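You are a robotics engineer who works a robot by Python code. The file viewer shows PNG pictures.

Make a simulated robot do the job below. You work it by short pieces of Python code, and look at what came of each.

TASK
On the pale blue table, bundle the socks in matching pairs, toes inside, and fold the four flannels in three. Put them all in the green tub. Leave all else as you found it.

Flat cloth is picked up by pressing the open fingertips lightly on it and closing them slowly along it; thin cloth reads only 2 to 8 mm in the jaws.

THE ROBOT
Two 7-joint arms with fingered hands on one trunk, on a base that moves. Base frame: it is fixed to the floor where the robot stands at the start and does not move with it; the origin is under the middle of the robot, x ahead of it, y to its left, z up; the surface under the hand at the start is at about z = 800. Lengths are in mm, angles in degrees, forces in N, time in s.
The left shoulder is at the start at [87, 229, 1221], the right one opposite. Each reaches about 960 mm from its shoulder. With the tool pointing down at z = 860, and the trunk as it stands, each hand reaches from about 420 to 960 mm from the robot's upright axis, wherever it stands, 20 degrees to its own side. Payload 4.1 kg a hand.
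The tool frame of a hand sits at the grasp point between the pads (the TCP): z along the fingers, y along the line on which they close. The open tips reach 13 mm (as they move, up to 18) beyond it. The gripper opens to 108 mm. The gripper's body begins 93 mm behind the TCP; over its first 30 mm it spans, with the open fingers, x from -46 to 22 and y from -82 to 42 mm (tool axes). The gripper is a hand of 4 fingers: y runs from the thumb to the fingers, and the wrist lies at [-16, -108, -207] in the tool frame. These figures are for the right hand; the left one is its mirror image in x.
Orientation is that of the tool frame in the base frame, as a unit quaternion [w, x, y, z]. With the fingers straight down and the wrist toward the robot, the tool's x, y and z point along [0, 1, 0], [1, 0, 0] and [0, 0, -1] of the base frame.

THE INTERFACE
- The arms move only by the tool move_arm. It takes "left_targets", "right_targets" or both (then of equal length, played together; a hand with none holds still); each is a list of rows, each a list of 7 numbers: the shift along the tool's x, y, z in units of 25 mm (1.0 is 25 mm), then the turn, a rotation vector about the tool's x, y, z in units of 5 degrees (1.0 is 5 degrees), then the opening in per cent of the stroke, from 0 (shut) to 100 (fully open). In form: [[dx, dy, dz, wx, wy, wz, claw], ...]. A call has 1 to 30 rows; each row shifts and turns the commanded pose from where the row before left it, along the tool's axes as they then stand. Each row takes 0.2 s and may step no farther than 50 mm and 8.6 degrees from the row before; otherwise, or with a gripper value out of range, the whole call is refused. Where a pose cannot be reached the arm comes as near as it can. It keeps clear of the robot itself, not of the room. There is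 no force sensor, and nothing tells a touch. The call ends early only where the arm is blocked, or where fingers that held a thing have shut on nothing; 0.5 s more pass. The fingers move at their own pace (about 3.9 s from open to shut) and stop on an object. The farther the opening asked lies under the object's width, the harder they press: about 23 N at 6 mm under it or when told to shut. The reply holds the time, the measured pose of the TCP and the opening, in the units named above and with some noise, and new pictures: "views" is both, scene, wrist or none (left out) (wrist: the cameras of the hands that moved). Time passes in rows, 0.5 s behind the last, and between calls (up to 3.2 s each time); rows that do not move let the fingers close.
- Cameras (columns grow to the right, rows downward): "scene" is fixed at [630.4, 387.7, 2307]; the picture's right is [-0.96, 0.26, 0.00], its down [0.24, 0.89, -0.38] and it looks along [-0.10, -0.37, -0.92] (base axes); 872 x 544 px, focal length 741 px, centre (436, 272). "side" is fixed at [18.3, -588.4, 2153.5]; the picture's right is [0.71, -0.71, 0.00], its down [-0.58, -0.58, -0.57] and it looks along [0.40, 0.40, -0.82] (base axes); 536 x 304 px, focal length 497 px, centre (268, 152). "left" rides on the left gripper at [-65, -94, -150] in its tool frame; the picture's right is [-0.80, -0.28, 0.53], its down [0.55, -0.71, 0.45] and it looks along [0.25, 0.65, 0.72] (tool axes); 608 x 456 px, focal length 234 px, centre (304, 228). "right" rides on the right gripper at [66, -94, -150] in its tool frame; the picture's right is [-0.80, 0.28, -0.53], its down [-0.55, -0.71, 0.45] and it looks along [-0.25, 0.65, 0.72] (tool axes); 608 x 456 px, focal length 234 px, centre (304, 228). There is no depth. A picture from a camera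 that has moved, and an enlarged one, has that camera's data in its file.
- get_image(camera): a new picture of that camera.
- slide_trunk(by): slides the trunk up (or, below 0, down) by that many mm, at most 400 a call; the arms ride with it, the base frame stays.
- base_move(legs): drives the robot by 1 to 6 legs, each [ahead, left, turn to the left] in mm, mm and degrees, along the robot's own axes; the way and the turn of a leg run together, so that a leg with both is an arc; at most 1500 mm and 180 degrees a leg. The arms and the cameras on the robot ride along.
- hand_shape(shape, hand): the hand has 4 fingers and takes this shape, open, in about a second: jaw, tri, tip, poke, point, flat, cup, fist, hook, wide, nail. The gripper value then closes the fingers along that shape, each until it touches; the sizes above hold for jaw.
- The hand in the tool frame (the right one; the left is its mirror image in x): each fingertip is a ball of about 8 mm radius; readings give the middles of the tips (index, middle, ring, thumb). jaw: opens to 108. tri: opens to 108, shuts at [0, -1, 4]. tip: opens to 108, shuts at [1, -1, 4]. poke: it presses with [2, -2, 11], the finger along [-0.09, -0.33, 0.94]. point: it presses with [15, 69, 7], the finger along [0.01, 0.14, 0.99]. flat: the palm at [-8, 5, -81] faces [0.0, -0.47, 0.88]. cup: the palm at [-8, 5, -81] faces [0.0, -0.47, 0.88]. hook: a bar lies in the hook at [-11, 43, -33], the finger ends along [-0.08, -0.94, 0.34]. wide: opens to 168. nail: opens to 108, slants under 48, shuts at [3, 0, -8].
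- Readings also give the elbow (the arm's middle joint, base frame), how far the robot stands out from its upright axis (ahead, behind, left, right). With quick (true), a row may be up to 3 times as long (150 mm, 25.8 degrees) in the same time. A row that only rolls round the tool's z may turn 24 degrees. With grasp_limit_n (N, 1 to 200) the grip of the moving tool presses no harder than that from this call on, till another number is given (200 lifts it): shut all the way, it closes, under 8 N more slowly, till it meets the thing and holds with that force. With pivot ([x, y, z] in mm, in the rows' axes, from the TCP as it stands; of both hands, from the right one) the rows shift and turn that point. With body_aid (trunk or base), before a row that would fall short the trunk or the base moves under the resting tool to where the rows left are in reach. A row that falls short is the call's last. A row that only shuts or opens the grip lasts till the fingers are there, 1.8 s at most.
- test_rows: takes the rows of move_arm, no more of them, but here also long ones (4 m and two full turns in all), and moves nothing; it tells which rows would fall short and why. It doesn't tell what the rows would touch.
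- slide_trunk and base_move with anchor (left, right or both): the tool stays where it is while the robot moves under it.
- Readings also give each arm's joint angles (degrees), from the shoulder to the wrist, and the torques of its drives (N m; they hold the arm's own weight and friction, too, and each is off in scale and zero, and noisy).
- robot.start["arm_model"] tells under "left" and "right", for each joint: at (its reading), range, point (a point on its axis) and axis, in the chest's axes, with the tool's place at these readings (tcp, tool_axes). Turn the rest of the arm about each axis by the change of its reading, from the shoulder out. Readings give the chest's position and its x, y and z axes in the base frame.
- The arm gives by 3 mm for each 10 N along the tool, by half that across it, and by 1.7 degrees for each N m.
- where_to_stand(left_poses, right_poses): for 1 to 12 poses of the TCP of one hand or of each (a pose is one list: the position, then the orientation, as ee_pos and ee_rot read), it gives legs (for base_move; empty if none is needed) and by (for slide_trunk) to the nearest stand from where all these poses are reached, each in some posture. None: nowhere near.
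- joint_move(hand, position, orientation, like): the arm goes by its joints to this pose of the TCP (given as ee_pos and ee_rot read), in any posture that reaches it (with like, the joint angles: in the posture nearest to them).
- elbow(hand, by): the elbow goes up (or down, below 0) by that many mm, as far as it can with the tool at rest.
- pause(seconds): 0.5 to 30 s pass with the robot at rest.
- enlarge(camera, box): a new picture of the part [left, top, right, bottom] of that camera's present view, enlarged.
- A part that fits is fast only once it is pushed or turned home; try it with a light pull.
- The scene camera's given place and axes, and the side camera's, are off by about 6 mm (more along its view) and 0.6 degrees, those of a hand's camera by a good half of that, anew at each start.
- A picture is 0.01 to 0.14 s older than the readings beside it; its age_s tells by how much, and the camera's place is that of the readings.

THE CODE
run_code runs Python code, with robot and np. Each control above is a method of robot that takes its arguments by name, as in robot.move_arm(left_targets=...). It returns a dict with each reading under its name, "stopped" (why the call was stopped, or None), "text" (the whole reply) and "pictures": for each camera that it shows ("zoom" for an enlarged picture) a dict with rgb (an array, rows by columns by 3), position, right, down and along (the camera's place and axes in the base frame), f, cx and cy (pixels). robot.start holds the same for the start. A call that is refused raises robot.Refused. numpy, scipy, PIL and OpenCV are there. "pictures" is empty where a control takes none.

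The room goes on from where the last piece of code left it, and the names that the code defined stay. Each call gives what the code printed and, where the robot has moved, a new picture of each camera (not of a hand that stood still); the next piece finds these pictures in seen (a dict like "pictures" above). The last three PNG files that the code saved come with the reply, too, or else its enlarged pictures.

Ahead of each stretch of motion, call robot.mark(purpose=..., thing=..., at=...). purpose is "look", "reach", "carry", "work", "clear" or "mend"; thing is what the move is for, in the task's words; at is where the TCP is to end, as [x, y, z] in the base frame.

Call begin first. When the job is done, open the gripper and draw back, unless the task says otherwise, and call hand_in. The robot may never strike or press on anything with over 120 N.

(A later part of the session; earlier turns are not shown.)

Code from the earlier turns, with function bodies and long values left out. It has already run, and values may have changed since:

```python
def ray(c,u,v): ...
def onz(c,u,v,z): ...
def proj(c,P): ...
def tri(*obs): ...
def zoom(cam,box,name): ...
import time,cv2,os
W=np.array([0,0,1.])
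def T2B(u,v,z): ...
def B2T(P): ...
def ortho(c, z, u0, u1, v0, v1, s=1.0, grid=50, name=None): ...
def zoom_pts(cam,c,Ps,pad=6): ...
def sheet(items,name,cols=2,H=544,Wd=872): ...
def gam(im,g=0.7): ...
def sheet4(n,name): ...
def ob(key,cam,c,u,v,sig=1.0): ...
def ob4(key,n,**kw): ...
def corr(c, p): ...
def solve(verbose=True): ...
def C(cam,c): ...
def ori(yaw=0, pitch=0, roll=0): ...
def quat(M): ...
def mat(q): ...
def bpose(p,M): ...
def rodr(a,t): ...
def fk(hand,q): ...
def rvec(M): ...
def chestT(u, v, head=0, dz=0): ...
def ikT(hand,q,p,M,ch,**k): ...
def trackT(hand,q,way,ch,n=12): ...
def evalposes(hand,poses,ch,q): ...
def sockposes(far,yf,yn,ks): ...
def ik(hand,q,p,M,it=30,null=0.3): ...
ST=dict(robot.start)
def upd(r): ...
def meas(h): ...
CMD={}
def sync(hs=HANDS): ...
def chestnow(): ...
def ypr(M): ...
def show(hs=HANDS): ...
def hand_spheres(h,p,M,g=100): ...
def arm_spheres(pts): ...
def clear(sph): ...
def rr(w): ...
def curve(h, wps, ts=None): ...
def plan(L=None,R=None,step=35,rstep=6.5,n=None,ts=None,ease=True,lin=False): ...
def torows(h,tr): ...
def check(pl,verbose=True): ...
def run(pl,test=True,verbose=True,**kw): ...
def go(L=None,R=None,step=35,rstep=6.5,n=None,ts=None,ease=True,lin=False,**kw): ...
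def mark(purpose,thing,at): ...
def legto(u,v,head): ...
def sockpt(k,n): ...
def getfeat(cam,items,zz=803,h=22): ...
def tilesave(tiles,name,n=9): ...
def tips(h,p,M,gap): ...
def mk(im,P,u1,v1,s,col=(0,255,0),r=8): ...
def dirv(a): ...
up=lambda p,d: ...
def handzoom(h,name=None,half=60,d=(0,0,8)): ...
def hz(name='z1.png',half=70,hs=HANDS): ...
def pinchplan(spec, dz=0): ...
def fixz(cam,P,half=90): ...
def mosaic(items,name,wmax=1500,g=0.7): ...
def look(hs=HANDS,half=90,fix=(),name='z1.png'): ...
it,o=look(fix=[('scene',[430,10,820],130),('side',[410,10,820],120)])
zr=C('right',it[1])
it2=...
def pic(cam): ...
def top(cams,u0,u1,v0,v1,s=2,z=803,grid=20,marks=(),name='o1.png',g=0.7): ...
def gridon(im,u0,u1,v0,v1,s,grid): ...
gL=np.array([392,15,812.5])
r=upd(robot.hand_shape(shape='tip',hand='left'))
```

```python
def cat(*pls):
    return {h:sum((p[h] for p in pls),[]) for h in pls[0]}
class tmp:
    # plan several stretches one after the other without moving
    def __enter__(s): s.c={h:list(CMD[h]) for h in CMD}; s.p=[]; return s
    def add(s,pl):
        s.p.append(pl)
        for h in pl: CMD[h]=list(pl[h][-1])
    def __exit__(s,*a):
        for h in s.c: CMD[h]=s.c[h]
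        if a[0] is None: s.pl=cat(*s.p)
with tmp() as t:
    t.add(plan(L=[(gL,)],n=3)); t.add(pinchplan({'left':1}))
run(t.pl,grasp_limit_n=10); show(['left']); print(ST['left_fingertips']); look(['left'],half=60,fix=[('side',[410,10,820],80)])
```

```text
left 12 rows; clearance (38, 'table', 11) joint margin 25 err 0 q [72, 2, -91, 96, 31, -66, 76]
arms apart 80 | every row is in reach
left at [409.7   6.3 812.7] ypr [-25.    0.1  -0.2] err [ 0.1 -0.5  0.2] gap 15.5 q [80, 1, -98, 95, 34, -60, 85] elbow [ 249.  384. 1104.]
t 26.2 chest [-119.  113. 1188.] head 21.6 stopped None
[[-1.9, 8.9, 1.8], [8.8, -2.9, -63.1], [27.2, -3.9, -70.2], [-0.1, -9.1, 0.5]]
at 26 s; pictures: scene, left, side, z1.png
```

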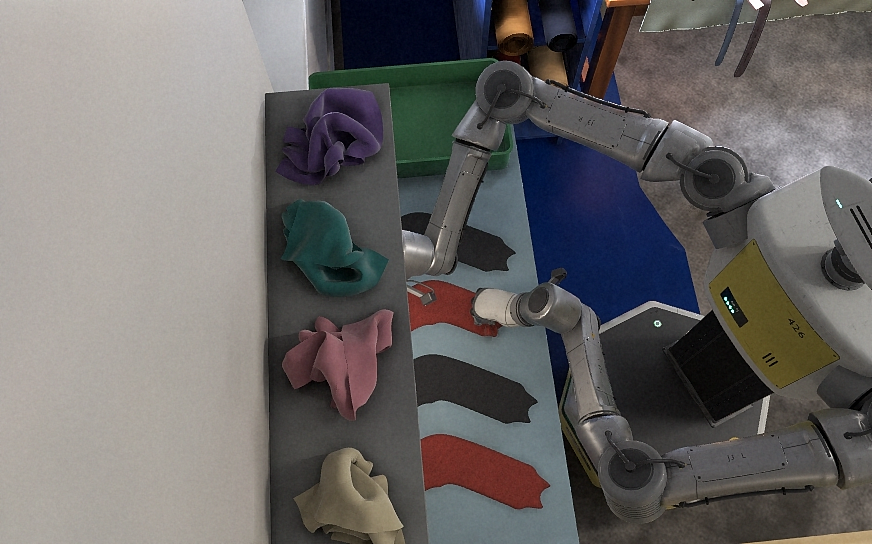

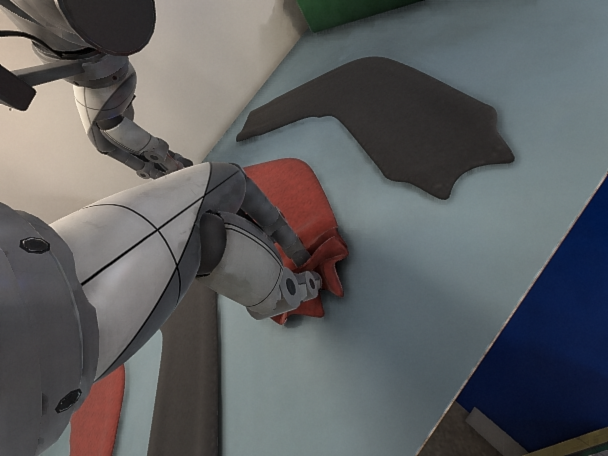

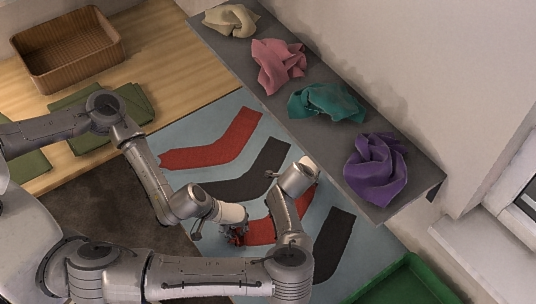

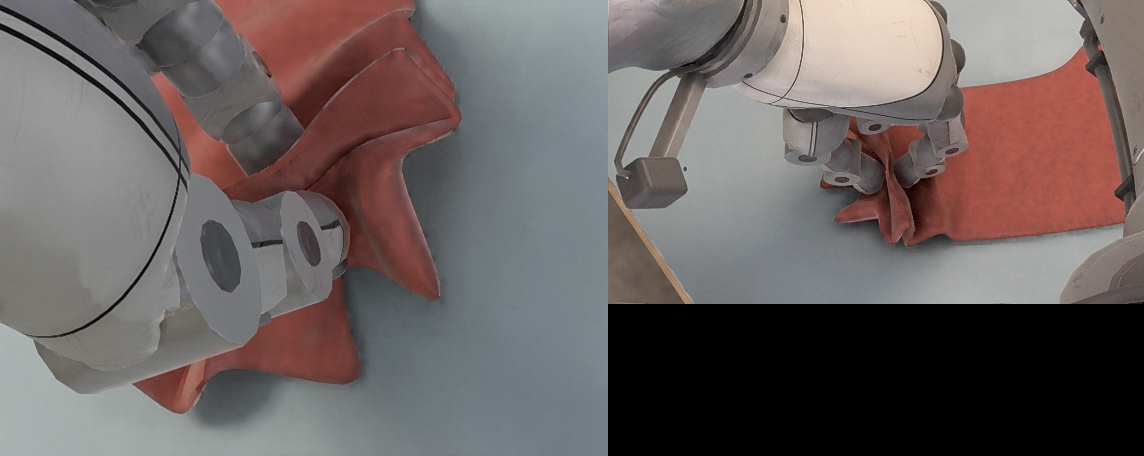

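```python
mark('carry','red sock',[410,337,817])
pl=plan(L=[([410,3,860],ori(-25,0)),([407,15,945],ori(-25,0))],
        R=[([674,18,868],ori(30,8)),([672,30,945],ori(30,22))],step=25)
run(pl); show(); print(ST['left_fingertips'],ST['right_fingertips']); look(half=100,fix=[('scene',[480,10,880],200),('side',[520,10,880],220)])
```

```text
left 7 rows; clearance (47, 'table', 0) joint margin 26 err 0 q [89, 8, -85, 107, 46, -69, 80]
right 7 rows; clearance (43, 'shelf', 6) joint margin 35 err 0 q [47, 78, -67, 109, 16, -33, 78]
arms apart 36 | every row is in reach
left at [407.4  15.  944.9] ypr [-25.    0.1  -0.2] err [ 0.4 -0.  -0.1] gap 8.8 q [92, 8, -88, 106, 47, -67, 82] elbow [ 261.  404. 1195.]
right at [671.7  29.7 945.6] ypr [29.7 22.   0. ] err [-0.3 -0.3  0.6] gap 0.0 q [48, 79, -70, 108, 14, -31, 82] elbow [ 327. -346. 1167.]
t 28.1 chest [-119.  113. 1189.] head 21.6 stopped None
[[-0.8, 8.9, 3.2], [8.8, -2.9, -63.1], [27.2, -3.9, -70.2], [-1.1, -9.0, 1.7]] [[9.4, 6.6, 5.6], [-10.2, 3.2, 4.4], [-26.3, 4.2, -0.7], [1.5, -2.7, 2.3]]
at 28 s; pictures: scene, right, left, side, z1.png
```

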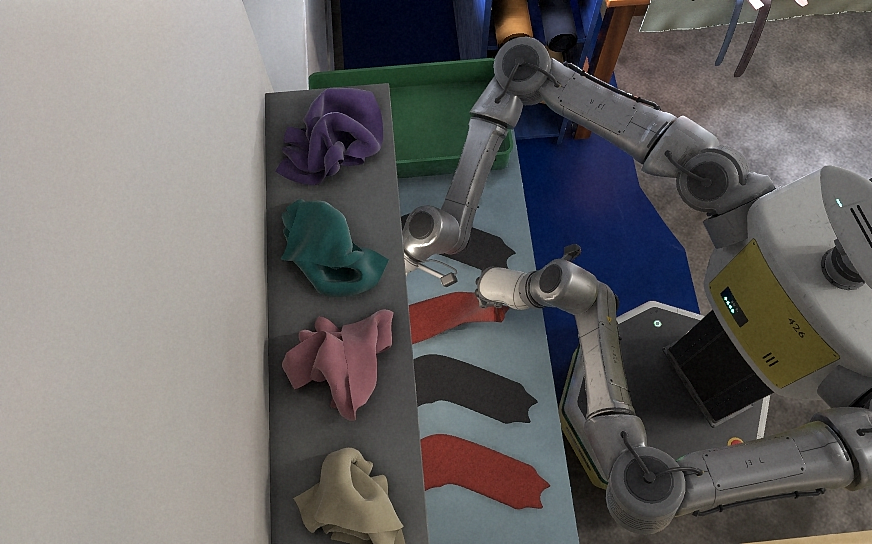

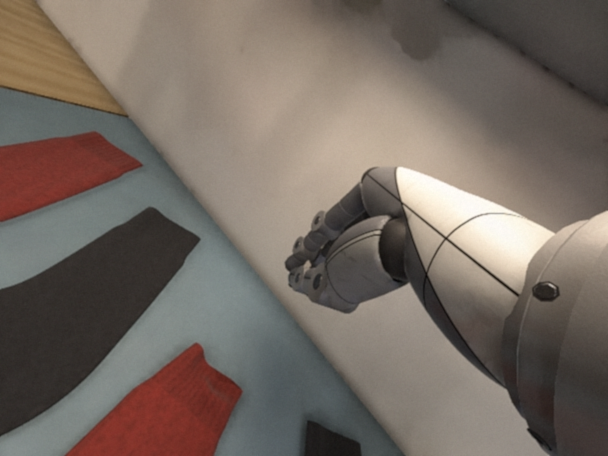

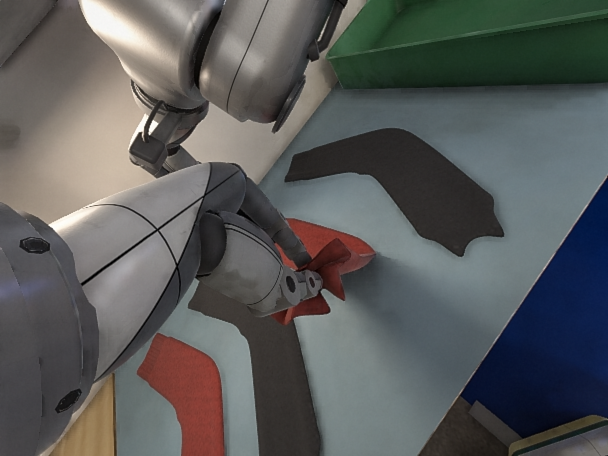

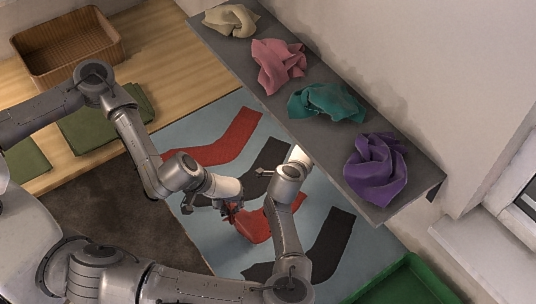

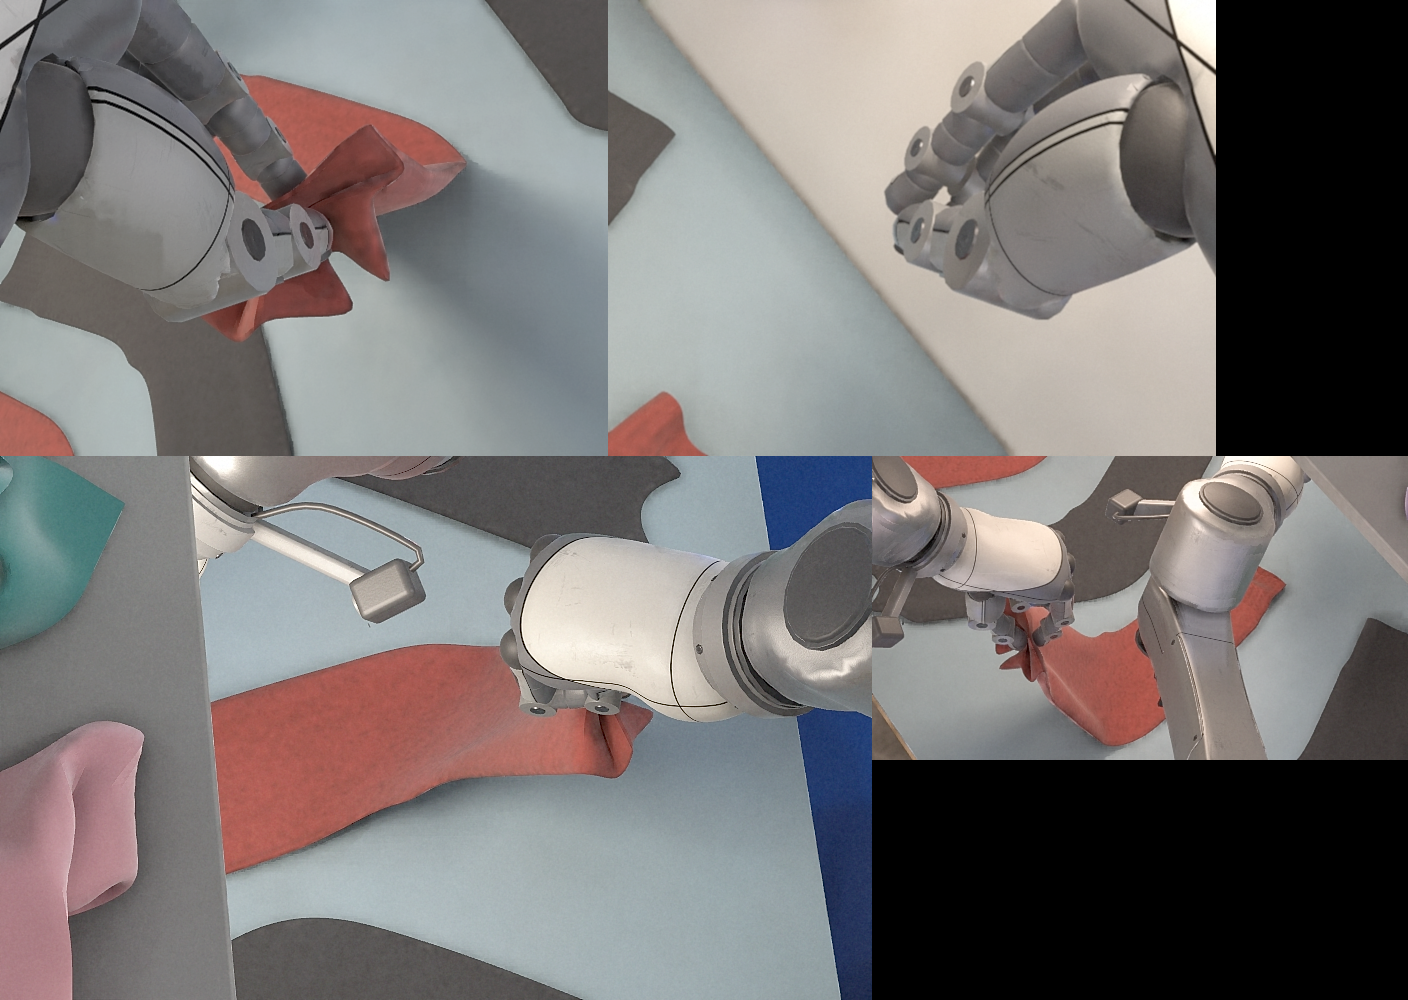

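```python
top(['right','side'],520,760,-90,130)
```

```text
at 28 s; pictures: o1.png
```

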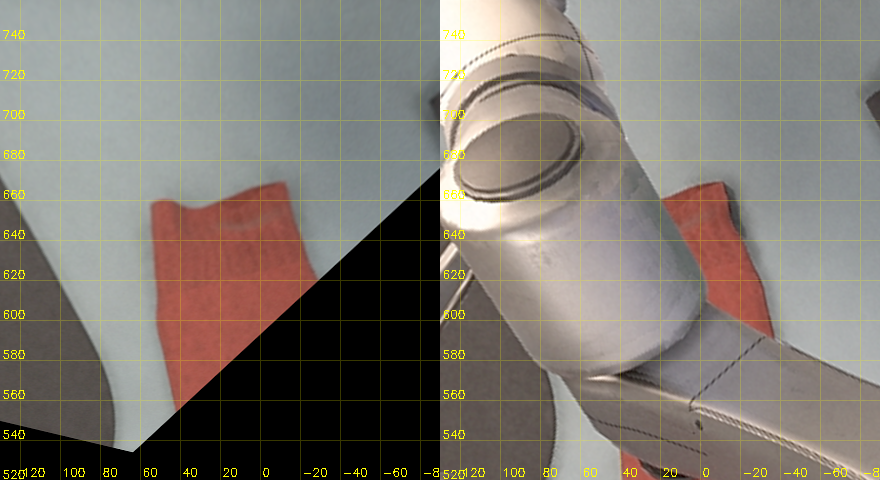

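```python
gR=np.array([623,11,812.5])
mark('mend','red sock cuff',gR)
r=upd(robot.hand_shape(shape='tip',hand='right')); CMD['right'][2]=100; print(ST['right_fingertips'])
pl=plan(L=[([365,25,895],ori(-25,0)),([360,27,880],ori(-25,0))],R=[(up(gR,50)+[15,5,0],ori(20,6),42),(up(gR,12),ori(17),42)],n=10)
run(pl); show(); top(['right'],520,760,-90,130,marks=tips('right',gR,ori(17),45)[::3])
```

```text
[[2.5, 59.1, 4.3], [-9.9, -6.3, -48.5], [-27.5, -9.0, -57.4], [-6.5, -59.8, 1.9]]
left 10 rows; clearance (105, 'table', 9) joint margin 31 err 0 q [82, 8, -93, 113, 35, -71, 87]
right 10 rows; clearance (45, 'shelf', 0) joint margin 34 err 0 q [49, 71, -74, 108, 34, -51, 76]
arms apart 40 | every row is in reach
left at [360.7  26.8 880. ] ypr [-25.    0.2  -0.1] err [ 0.7 -0.2  0. ] gap 8.8 q [85, 8, -94, 112, 36, -69, 89] elbow [ 255.  418. 1146.]
right at [622.6  11.3 824.5] ypr [17.  -0.2  0.1] err [-0.4  0.3 -0. ] gap 45.7 q [53, 73, -80, 108, 33, -48, 80] elbow [ 353. -313. 1148.]
t 31.9 chest [-119.  113. 1188.] head 21.6 stopped None
at 32 s; pictures: scene, right, left, side, o1.png
```

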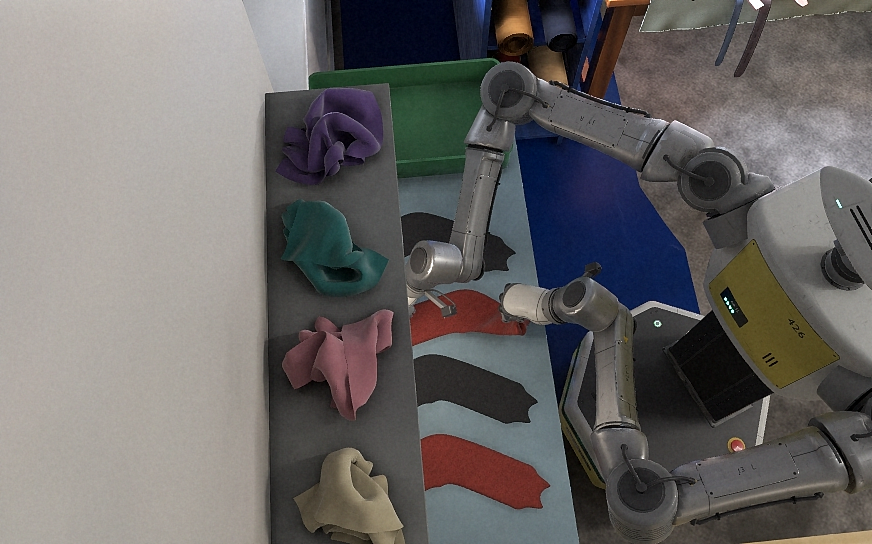

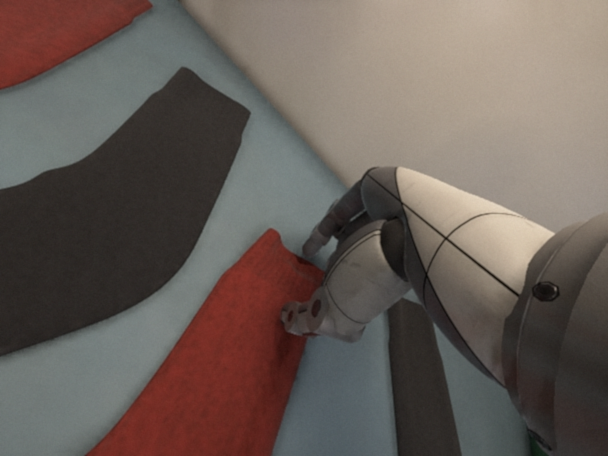

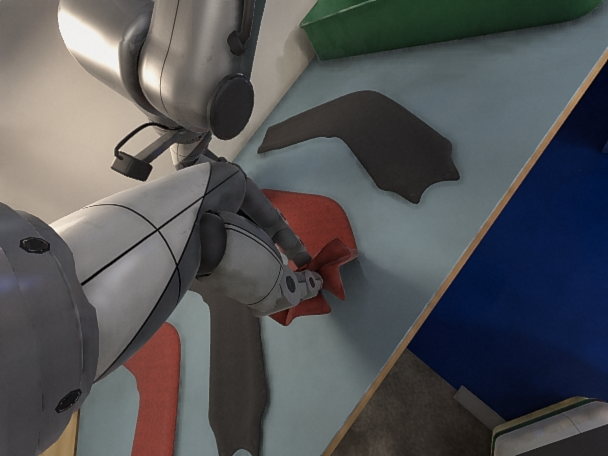

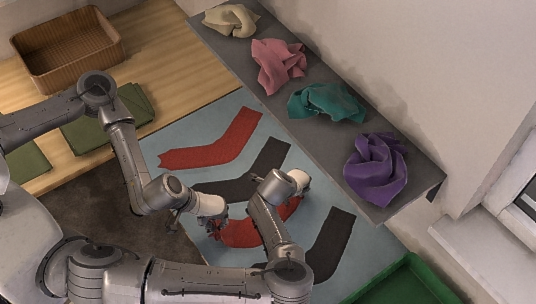

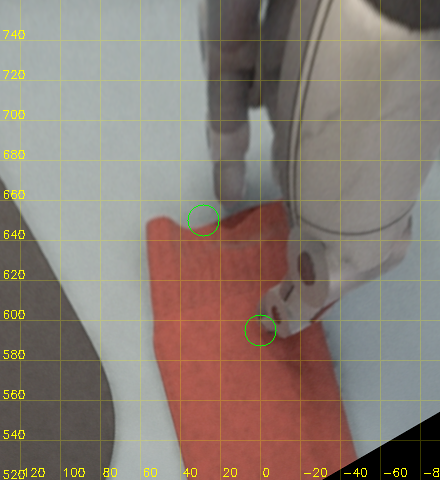

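```python
def tips(h,p,M,gap):
    s=1 if h=='right' else -1; o=gap/2+8
    return [np.array(p,float)+M@np.array(a) for a in ([1.3*s,o,4],[(1-5*gap/108)*s,-o,3])]
gR=np.array([609,9,812.5])
with tmp() as t:
    t.add(plan(R=[(up(gR,6),),(gR,)],n=4)); t.add(pinchplan({'right':-.3}))
run(t.pl,grasp_limit_n=10); show(['right']); print(ST['right_fingertips']); look(['right'],half=60,fix=[('side',[600,10,820],80)])
```

```text
right 14 rows; clearance (38, 'table', 13) joint margin 33 err 0 q [44, 71, -70, 111, 31, -53, 77]
arms apart 55 | every row is in reach
right at [602.6   7.2 813.2] ypr [17.  -0.2  0. ] err [-0.5  0.   0.7] gap 12.2 q [51, 73, -81, 111, 29, -48, 83] elbow [ 346. -320. 1145.]
t 35.9 chest [-119.  113. 1190.] head 21.6 stopped None
[[1.2, 9.5, 2.9], [-9.4, -1.9, -63.1], [-26.8, -4.6, -71.0], [1.5, -8.8, 2.2]]
at 36 s; pictures: scene, right, side, z1.png
```

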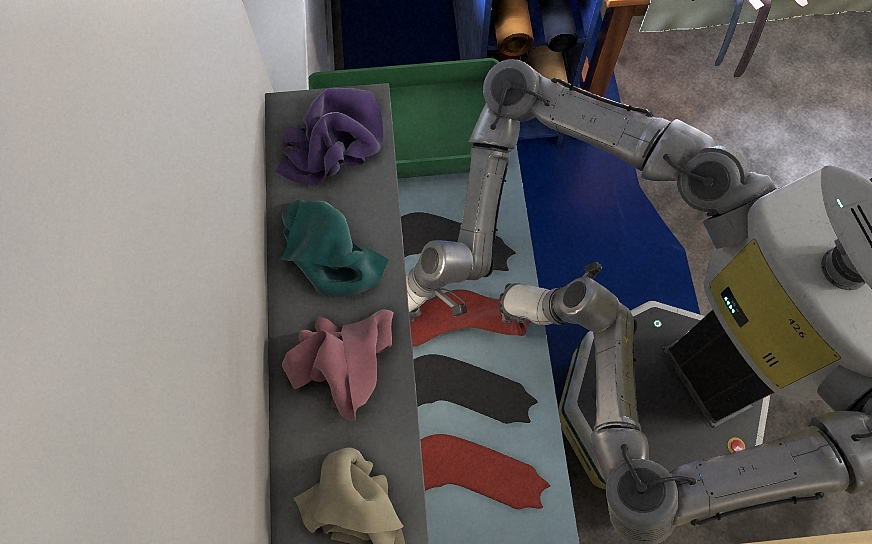

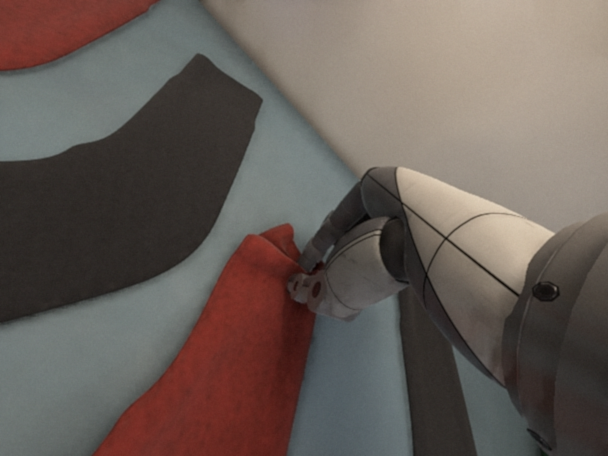

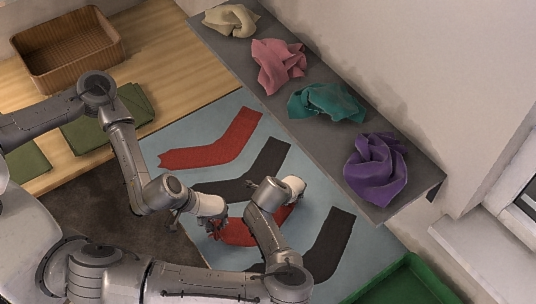

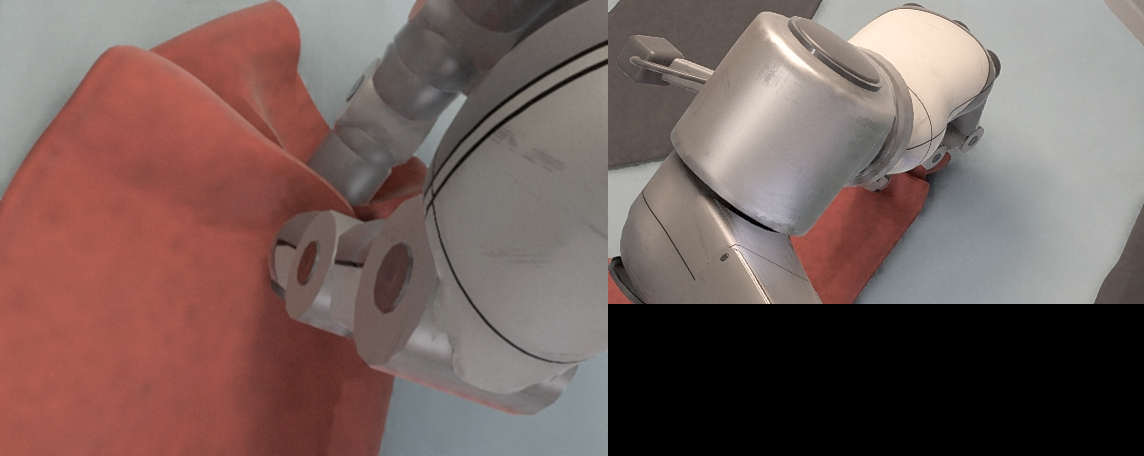

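```python
mark('carry','red sock',[410,337,817])
pl=plan(L=[([368,25,930],ori(-25,0)),([385,110,985],ori(-25,0)),([403,235,962],ori(-25,0))],
        R=[([630,15,915],ori(25,15)),([655,115,985],ori(30,28)),([675,247,962],ori(30,27))],step=28)
run(pl); show(); look(half=100,fix=[('scene',[480,240,880],200),('side',[520,240,880],220)])
```

```text
left 15 rows; clearance (110, 'table', 0) joint margin 19 err 0 q [83, 40, -85, 125, 48, -61, 68]
right 15 rows; clearance (34, 'shelf', 10) joint margin 28 err 0 q [57, 49, -66, 99, 11, -52, 77]
arms apart 30 | every row is in reach
left at [403.5 234.5 962.5] ypr [-25.   -0.2   0.1] err [ 0.5 -0.5  0.5] gap 8.8 q [86, 39, -88, 124, 48, -59, 70] elbow [ 179.  598. 1216.]
right at [674.9 247.2 962.3] ypr [30.2 26.9  0.3] err [-0.1  0.2  0.3] gap 6.3 q [62, 53, -74, 100, 10, -49, 84] elbow [ 409. -192. 1115.]
t 40.2 chest [-118.  115. 1186.] head 21.6 stopped None
at 40 s; pictures: scene, right, left, side, z1.png
```

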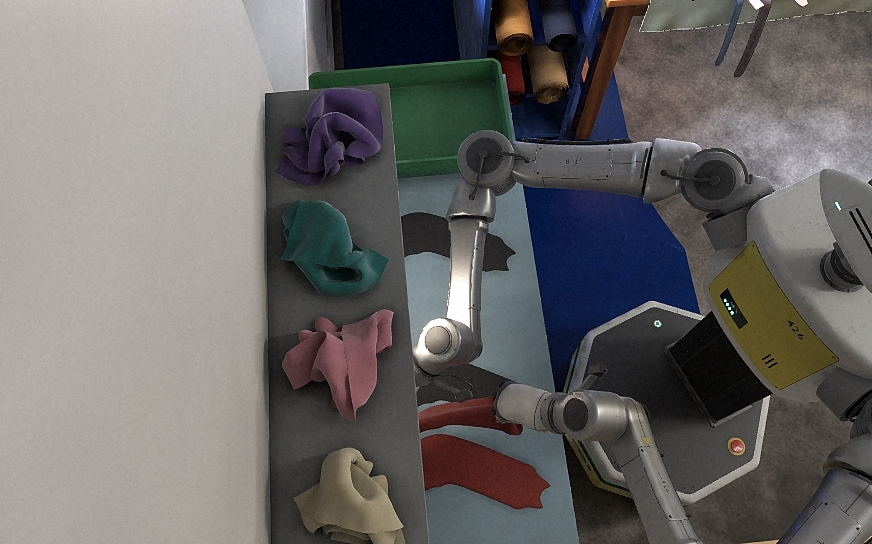

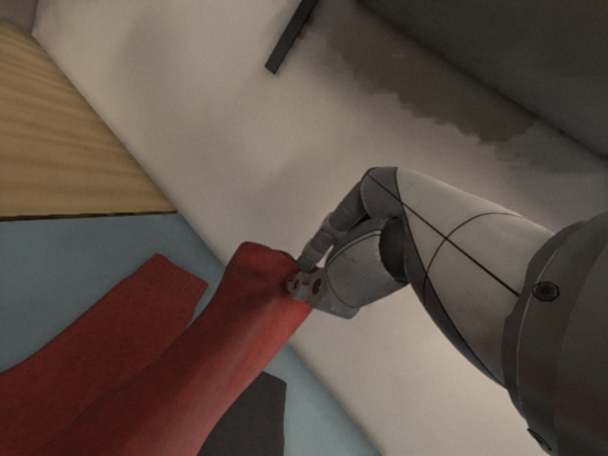

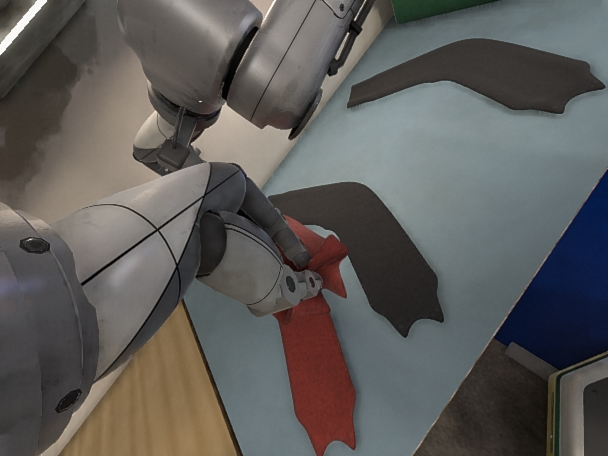

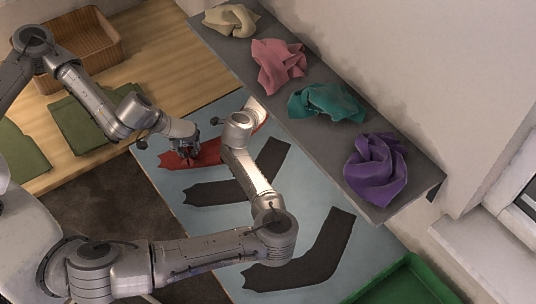

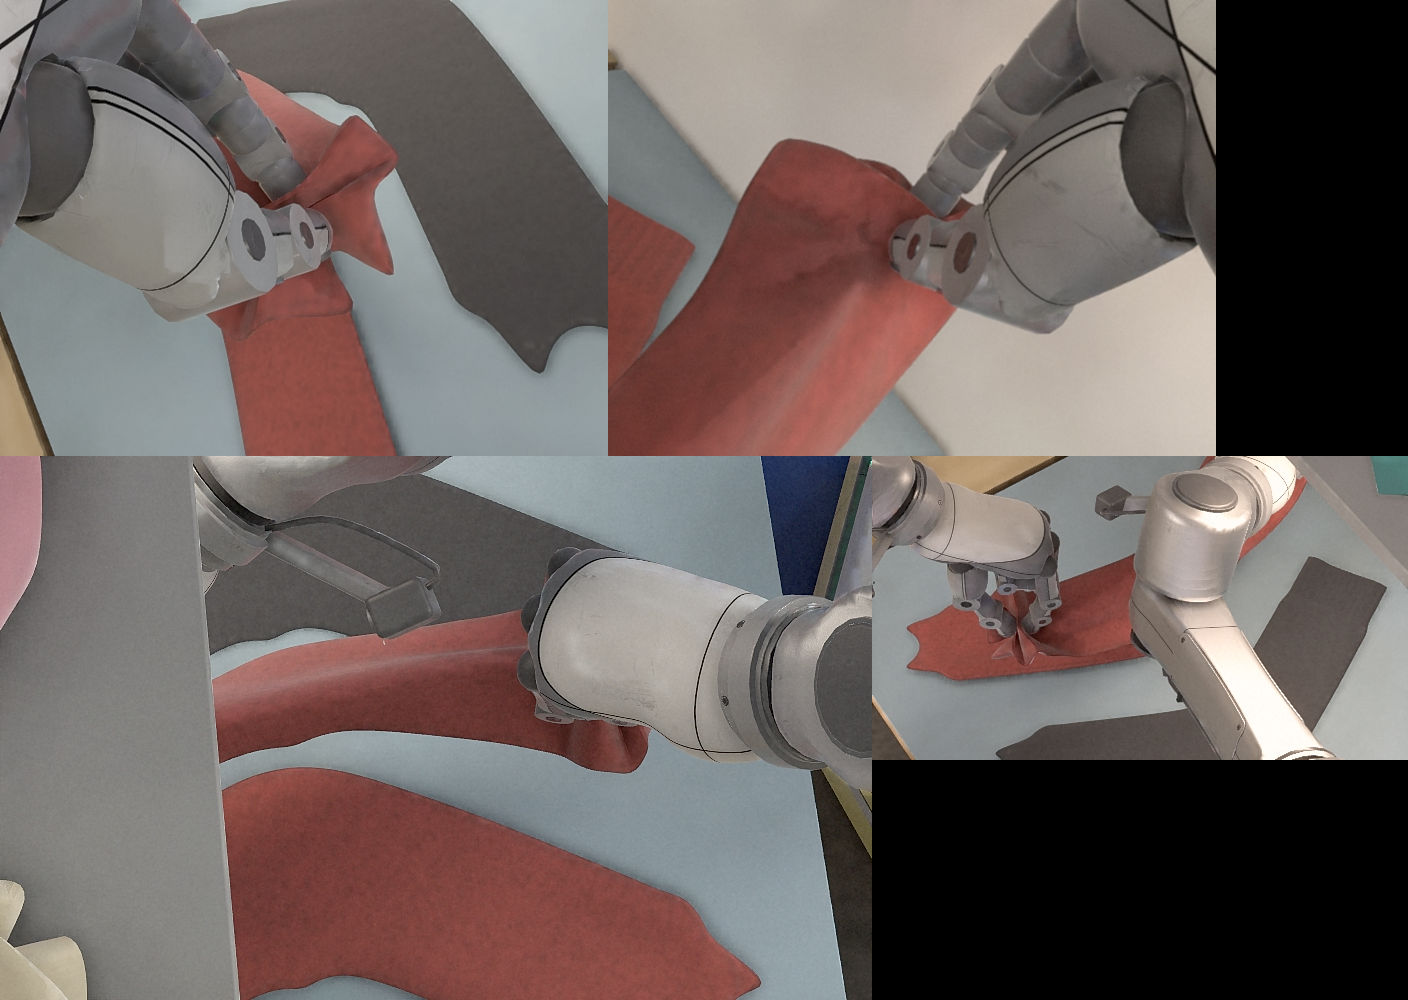

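```python
pl=plan(L=[([408,240,903],ori(-25,0)),([410,272,888],),([410,312,862],),([410,337,826],)],
        R=[([673,247,903],ori(30,17)),([673,280,888],ori(30,12)),([673,321,862],ori(30,5)),([673,346,826],ori(30,0))],step=20)
run(pl); show(); top(['scene','side','left','right'],320,760,210,440,s=1.8)
```

```text
left 11 rows; clearance (51, 'table', 10) joint margin 20 err 0 q [64, 46, -86, 116, 37, -49, 54]
right 11 rows; clearance (50, 'shelf', 0) joint margin 45 err 0 q [69, 27, -77, 66, 46, -52, 59]
arms apart 35 | every row is in reach
left at [410.  336.2 826.6] ypr [-25.   -0.3   0. ] err [-0.  -0.8  0.6] gap 8.8 q [70, 45, -94, 116, 34, -46, 62] elbow [ 120.  648. 1131.]
right at [672.8 346.5 826. ] ypr [30.1  0.2 -0. ] err [-0.2  0.5  0. ] gap 6.0 q [72, 29, -85, 68, 49, -48, 64] elbow [ 420.  -21. 1109.]
t 43.0 chest [-118.  116. 1188.] head 21.6 stopped None
at 43 s; pictures: scene, right, left, side, o1.png
```

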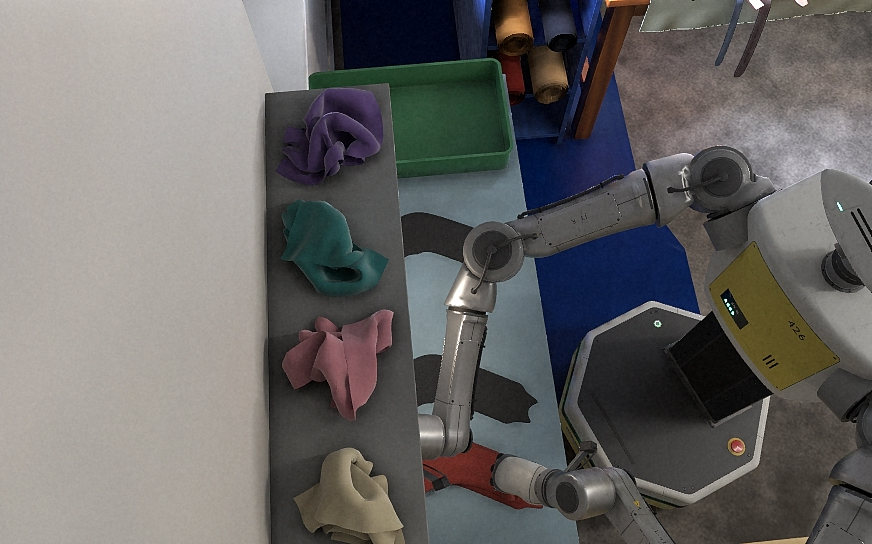

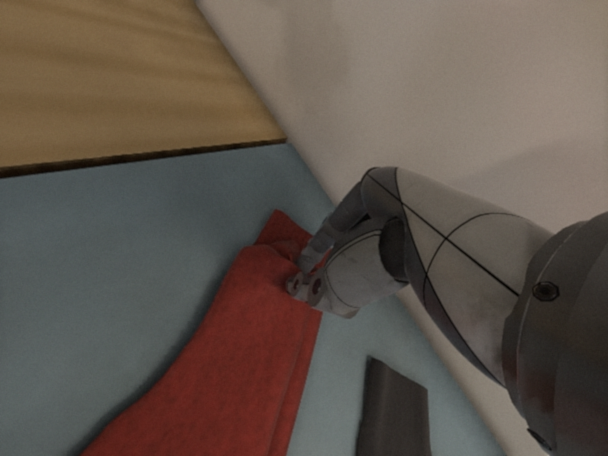

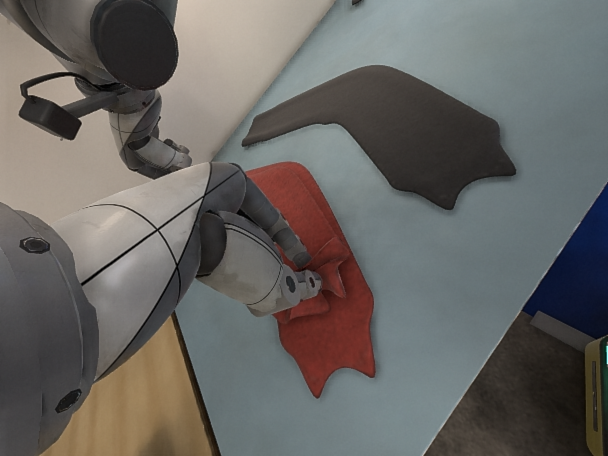

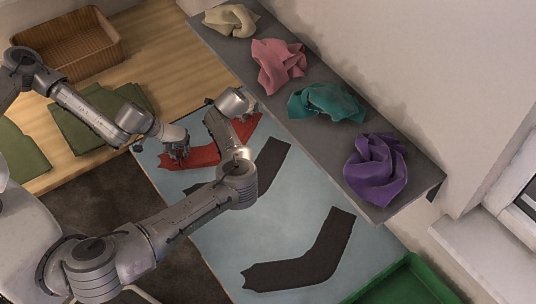

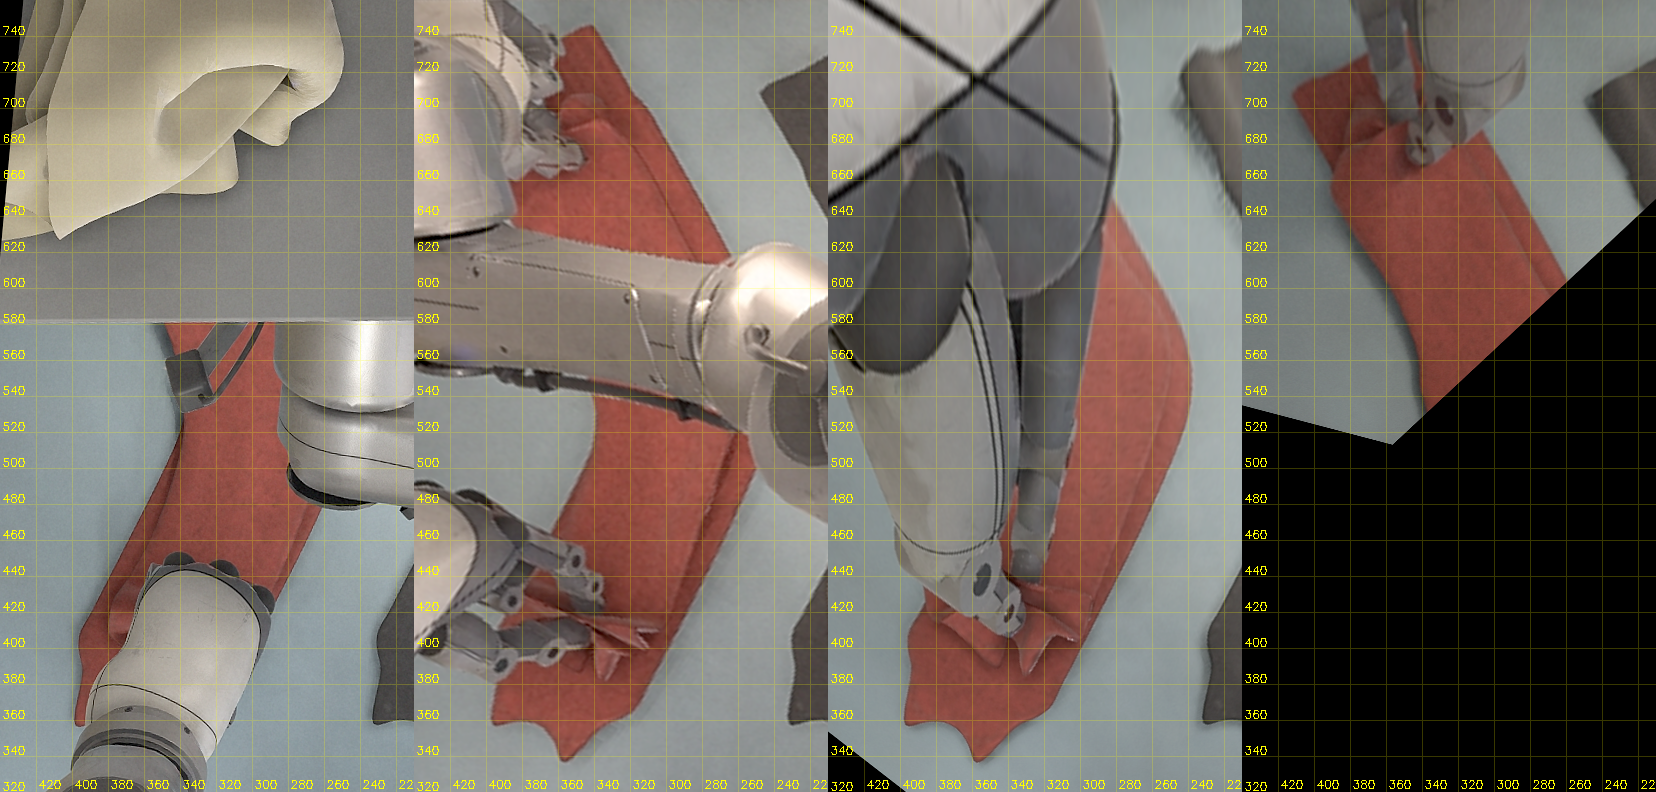

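```python
def openplan(spec,g1,dz=0):
    N=int(np.ceil(g1/5.0)); out={}
    for h,k in spec.items():
        p,M,g=CMD[h]; tr=[]; y=M[:,1].copy(); y[2]=0; y/=np.linalg.norm(y)
        for i in range(1,N+1):
            gi=max(g1*i/N,0); tr.append((p-y*k*max(gi-4,0)*1.08/2+W*dz*i/N,M,max(gi,13)))
        out[h]=tr
    return out
mark('clear','red sock',[392,345,818])
with tmp() as t:
    t.add(plan(L=[([409,334,818],)],R=[([674,343,818],)],n=3)); t.add(openplan({'left':1,'right':-1},45))
run(t.pl); show(); look(half=90,fix=[('side',[400,340,810],90),('side',[690,360,810],90)])
```

```text
left 12 rows; clearance (43, 'table', 2) joint margin 25 err 0 q [59, 47, -83, 119, 34, -52, 53]
right 12 rows; clearance (43, 'table', 2) joint margin 46 err 0 q [70, 23, -76, 56, 49, -49, 53]
arms apart 80 | every row is in reach
left at [389.3 342.6 818. ] ypr [-25.   -0.3   0. ] err [ 0.4 -0.8  0. ] gap 47.4 q [68, 47, -94, 118, 31, -46, 63] elbow [ 106.  657. 1125.]
right at [693.1 354.3 818.1] ypr [30.1  0.2 -0.1] err [-0.   0.2  0.1] gap 48.6 q [73, 25, -84, 59, 52, -45, 58] elbow [ 413.    5. 1104.]
t 47.1 chest [-118.  116. 1190.] head 21.6 stopped None
at 47 s; pictures: scene, right, left, side, z1.png
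```

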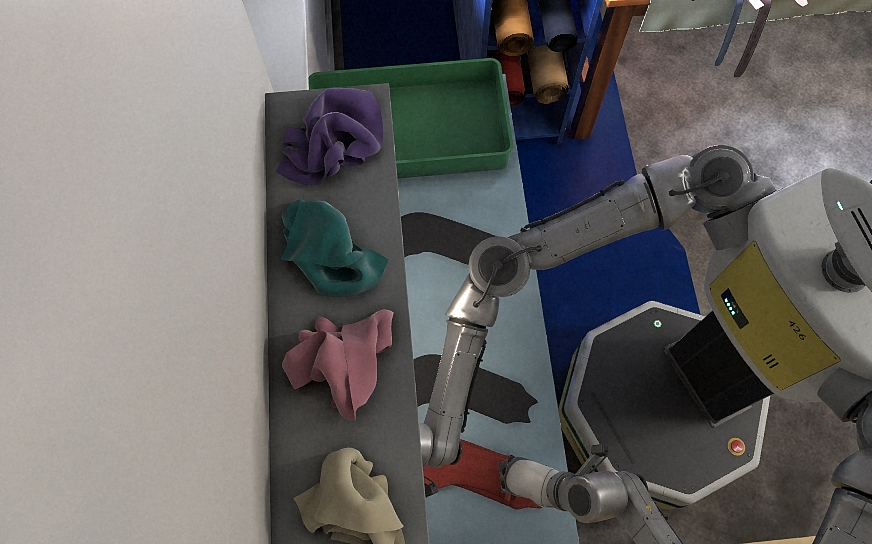

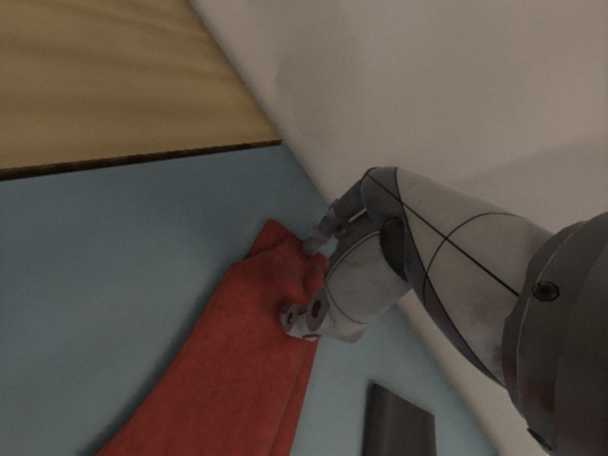

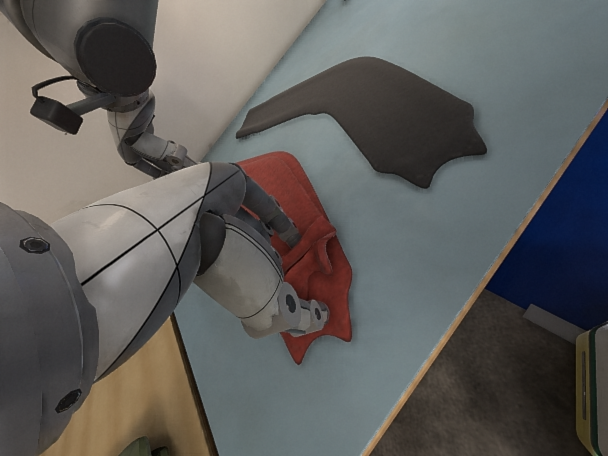

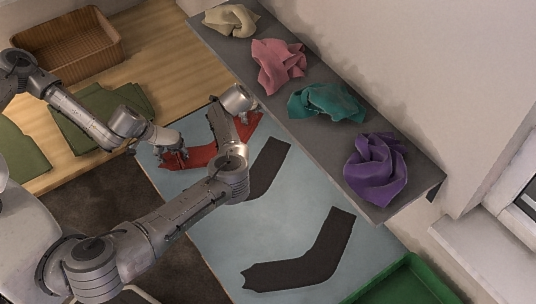

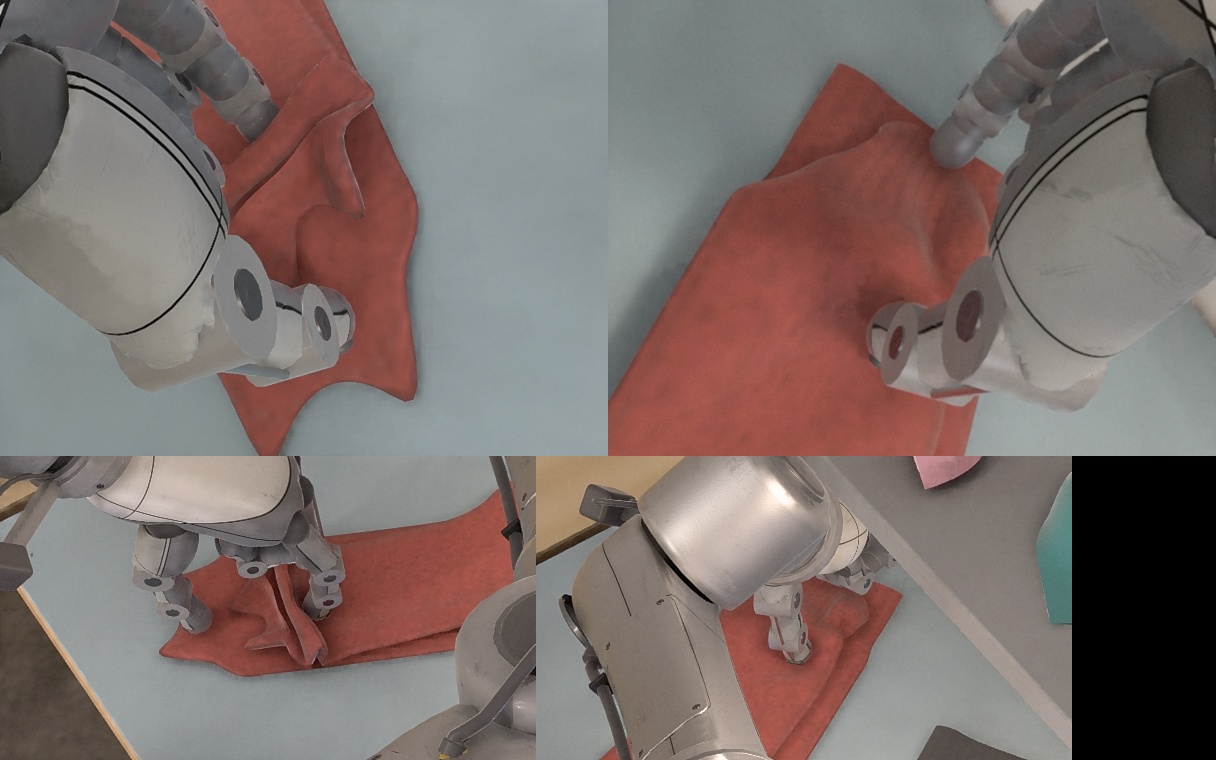

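```python
mark('work','red socks, toes',[410,334,814])
pR=CMD['right'][0].copy()
with tmp() as t:
    t.add(plan(L=[([389,343.5,813.5],ori(-25,3))],n=3)); t.add(pinchplan({'left':1},dz=0.5))
pl=t.pl; n=len(pl['left'])
pl['right']=plan(R=[(pR+[0,-3,35],ori(30,3)),([660,230,900],ori(30,12)),([630,90,905],ori(30,15))],n=n)['right']
run(pl); show(); print(ST['left_fingertips']); look(['left'],half=70,fix=[('side',[400,340,810],90),('side',[690,360,810],90)])
```

```text
left 13 rows; clearance (40, 'table', 2) joint margin 26 err 0 q [58, 45, -82, 116, 31, -49, 53]
right 13 rows; clearance (44, 'wall', 0) joint margin 31 err 0 q [48, 70, -67, 113, 21, -46, 74]
arms apart 122 | every row is in reach
left at [409.3 333.6 814.3] ypr [-25.1   3.2  -0.1] err [ 0.2 -0.5  0.3] gap 16.0 q [66, 45, -93, 115, 27, -44, 63] elbow [ 107.  651. 1107.]
right at [630.8  89.5 904.9] ypr [29.8 14.8 -0.2] err [ 0.8 -0.5 -0.1] gap 48.8 q [54, 72, -77, 112, 19, -42, 81] elbow [ 358. -308. 1154.]
t 50.8 chest [-119.  114. 1189.] head 21.6 stopped None
[[-0.8, 8.9, 2.0], [9.1, -2.6, -63.0], [26.2, -5.5, -70.9], [-1.0, -11.1, 1.6]]
at 51 s; pictures: scene, right, left, side, z1.png
```

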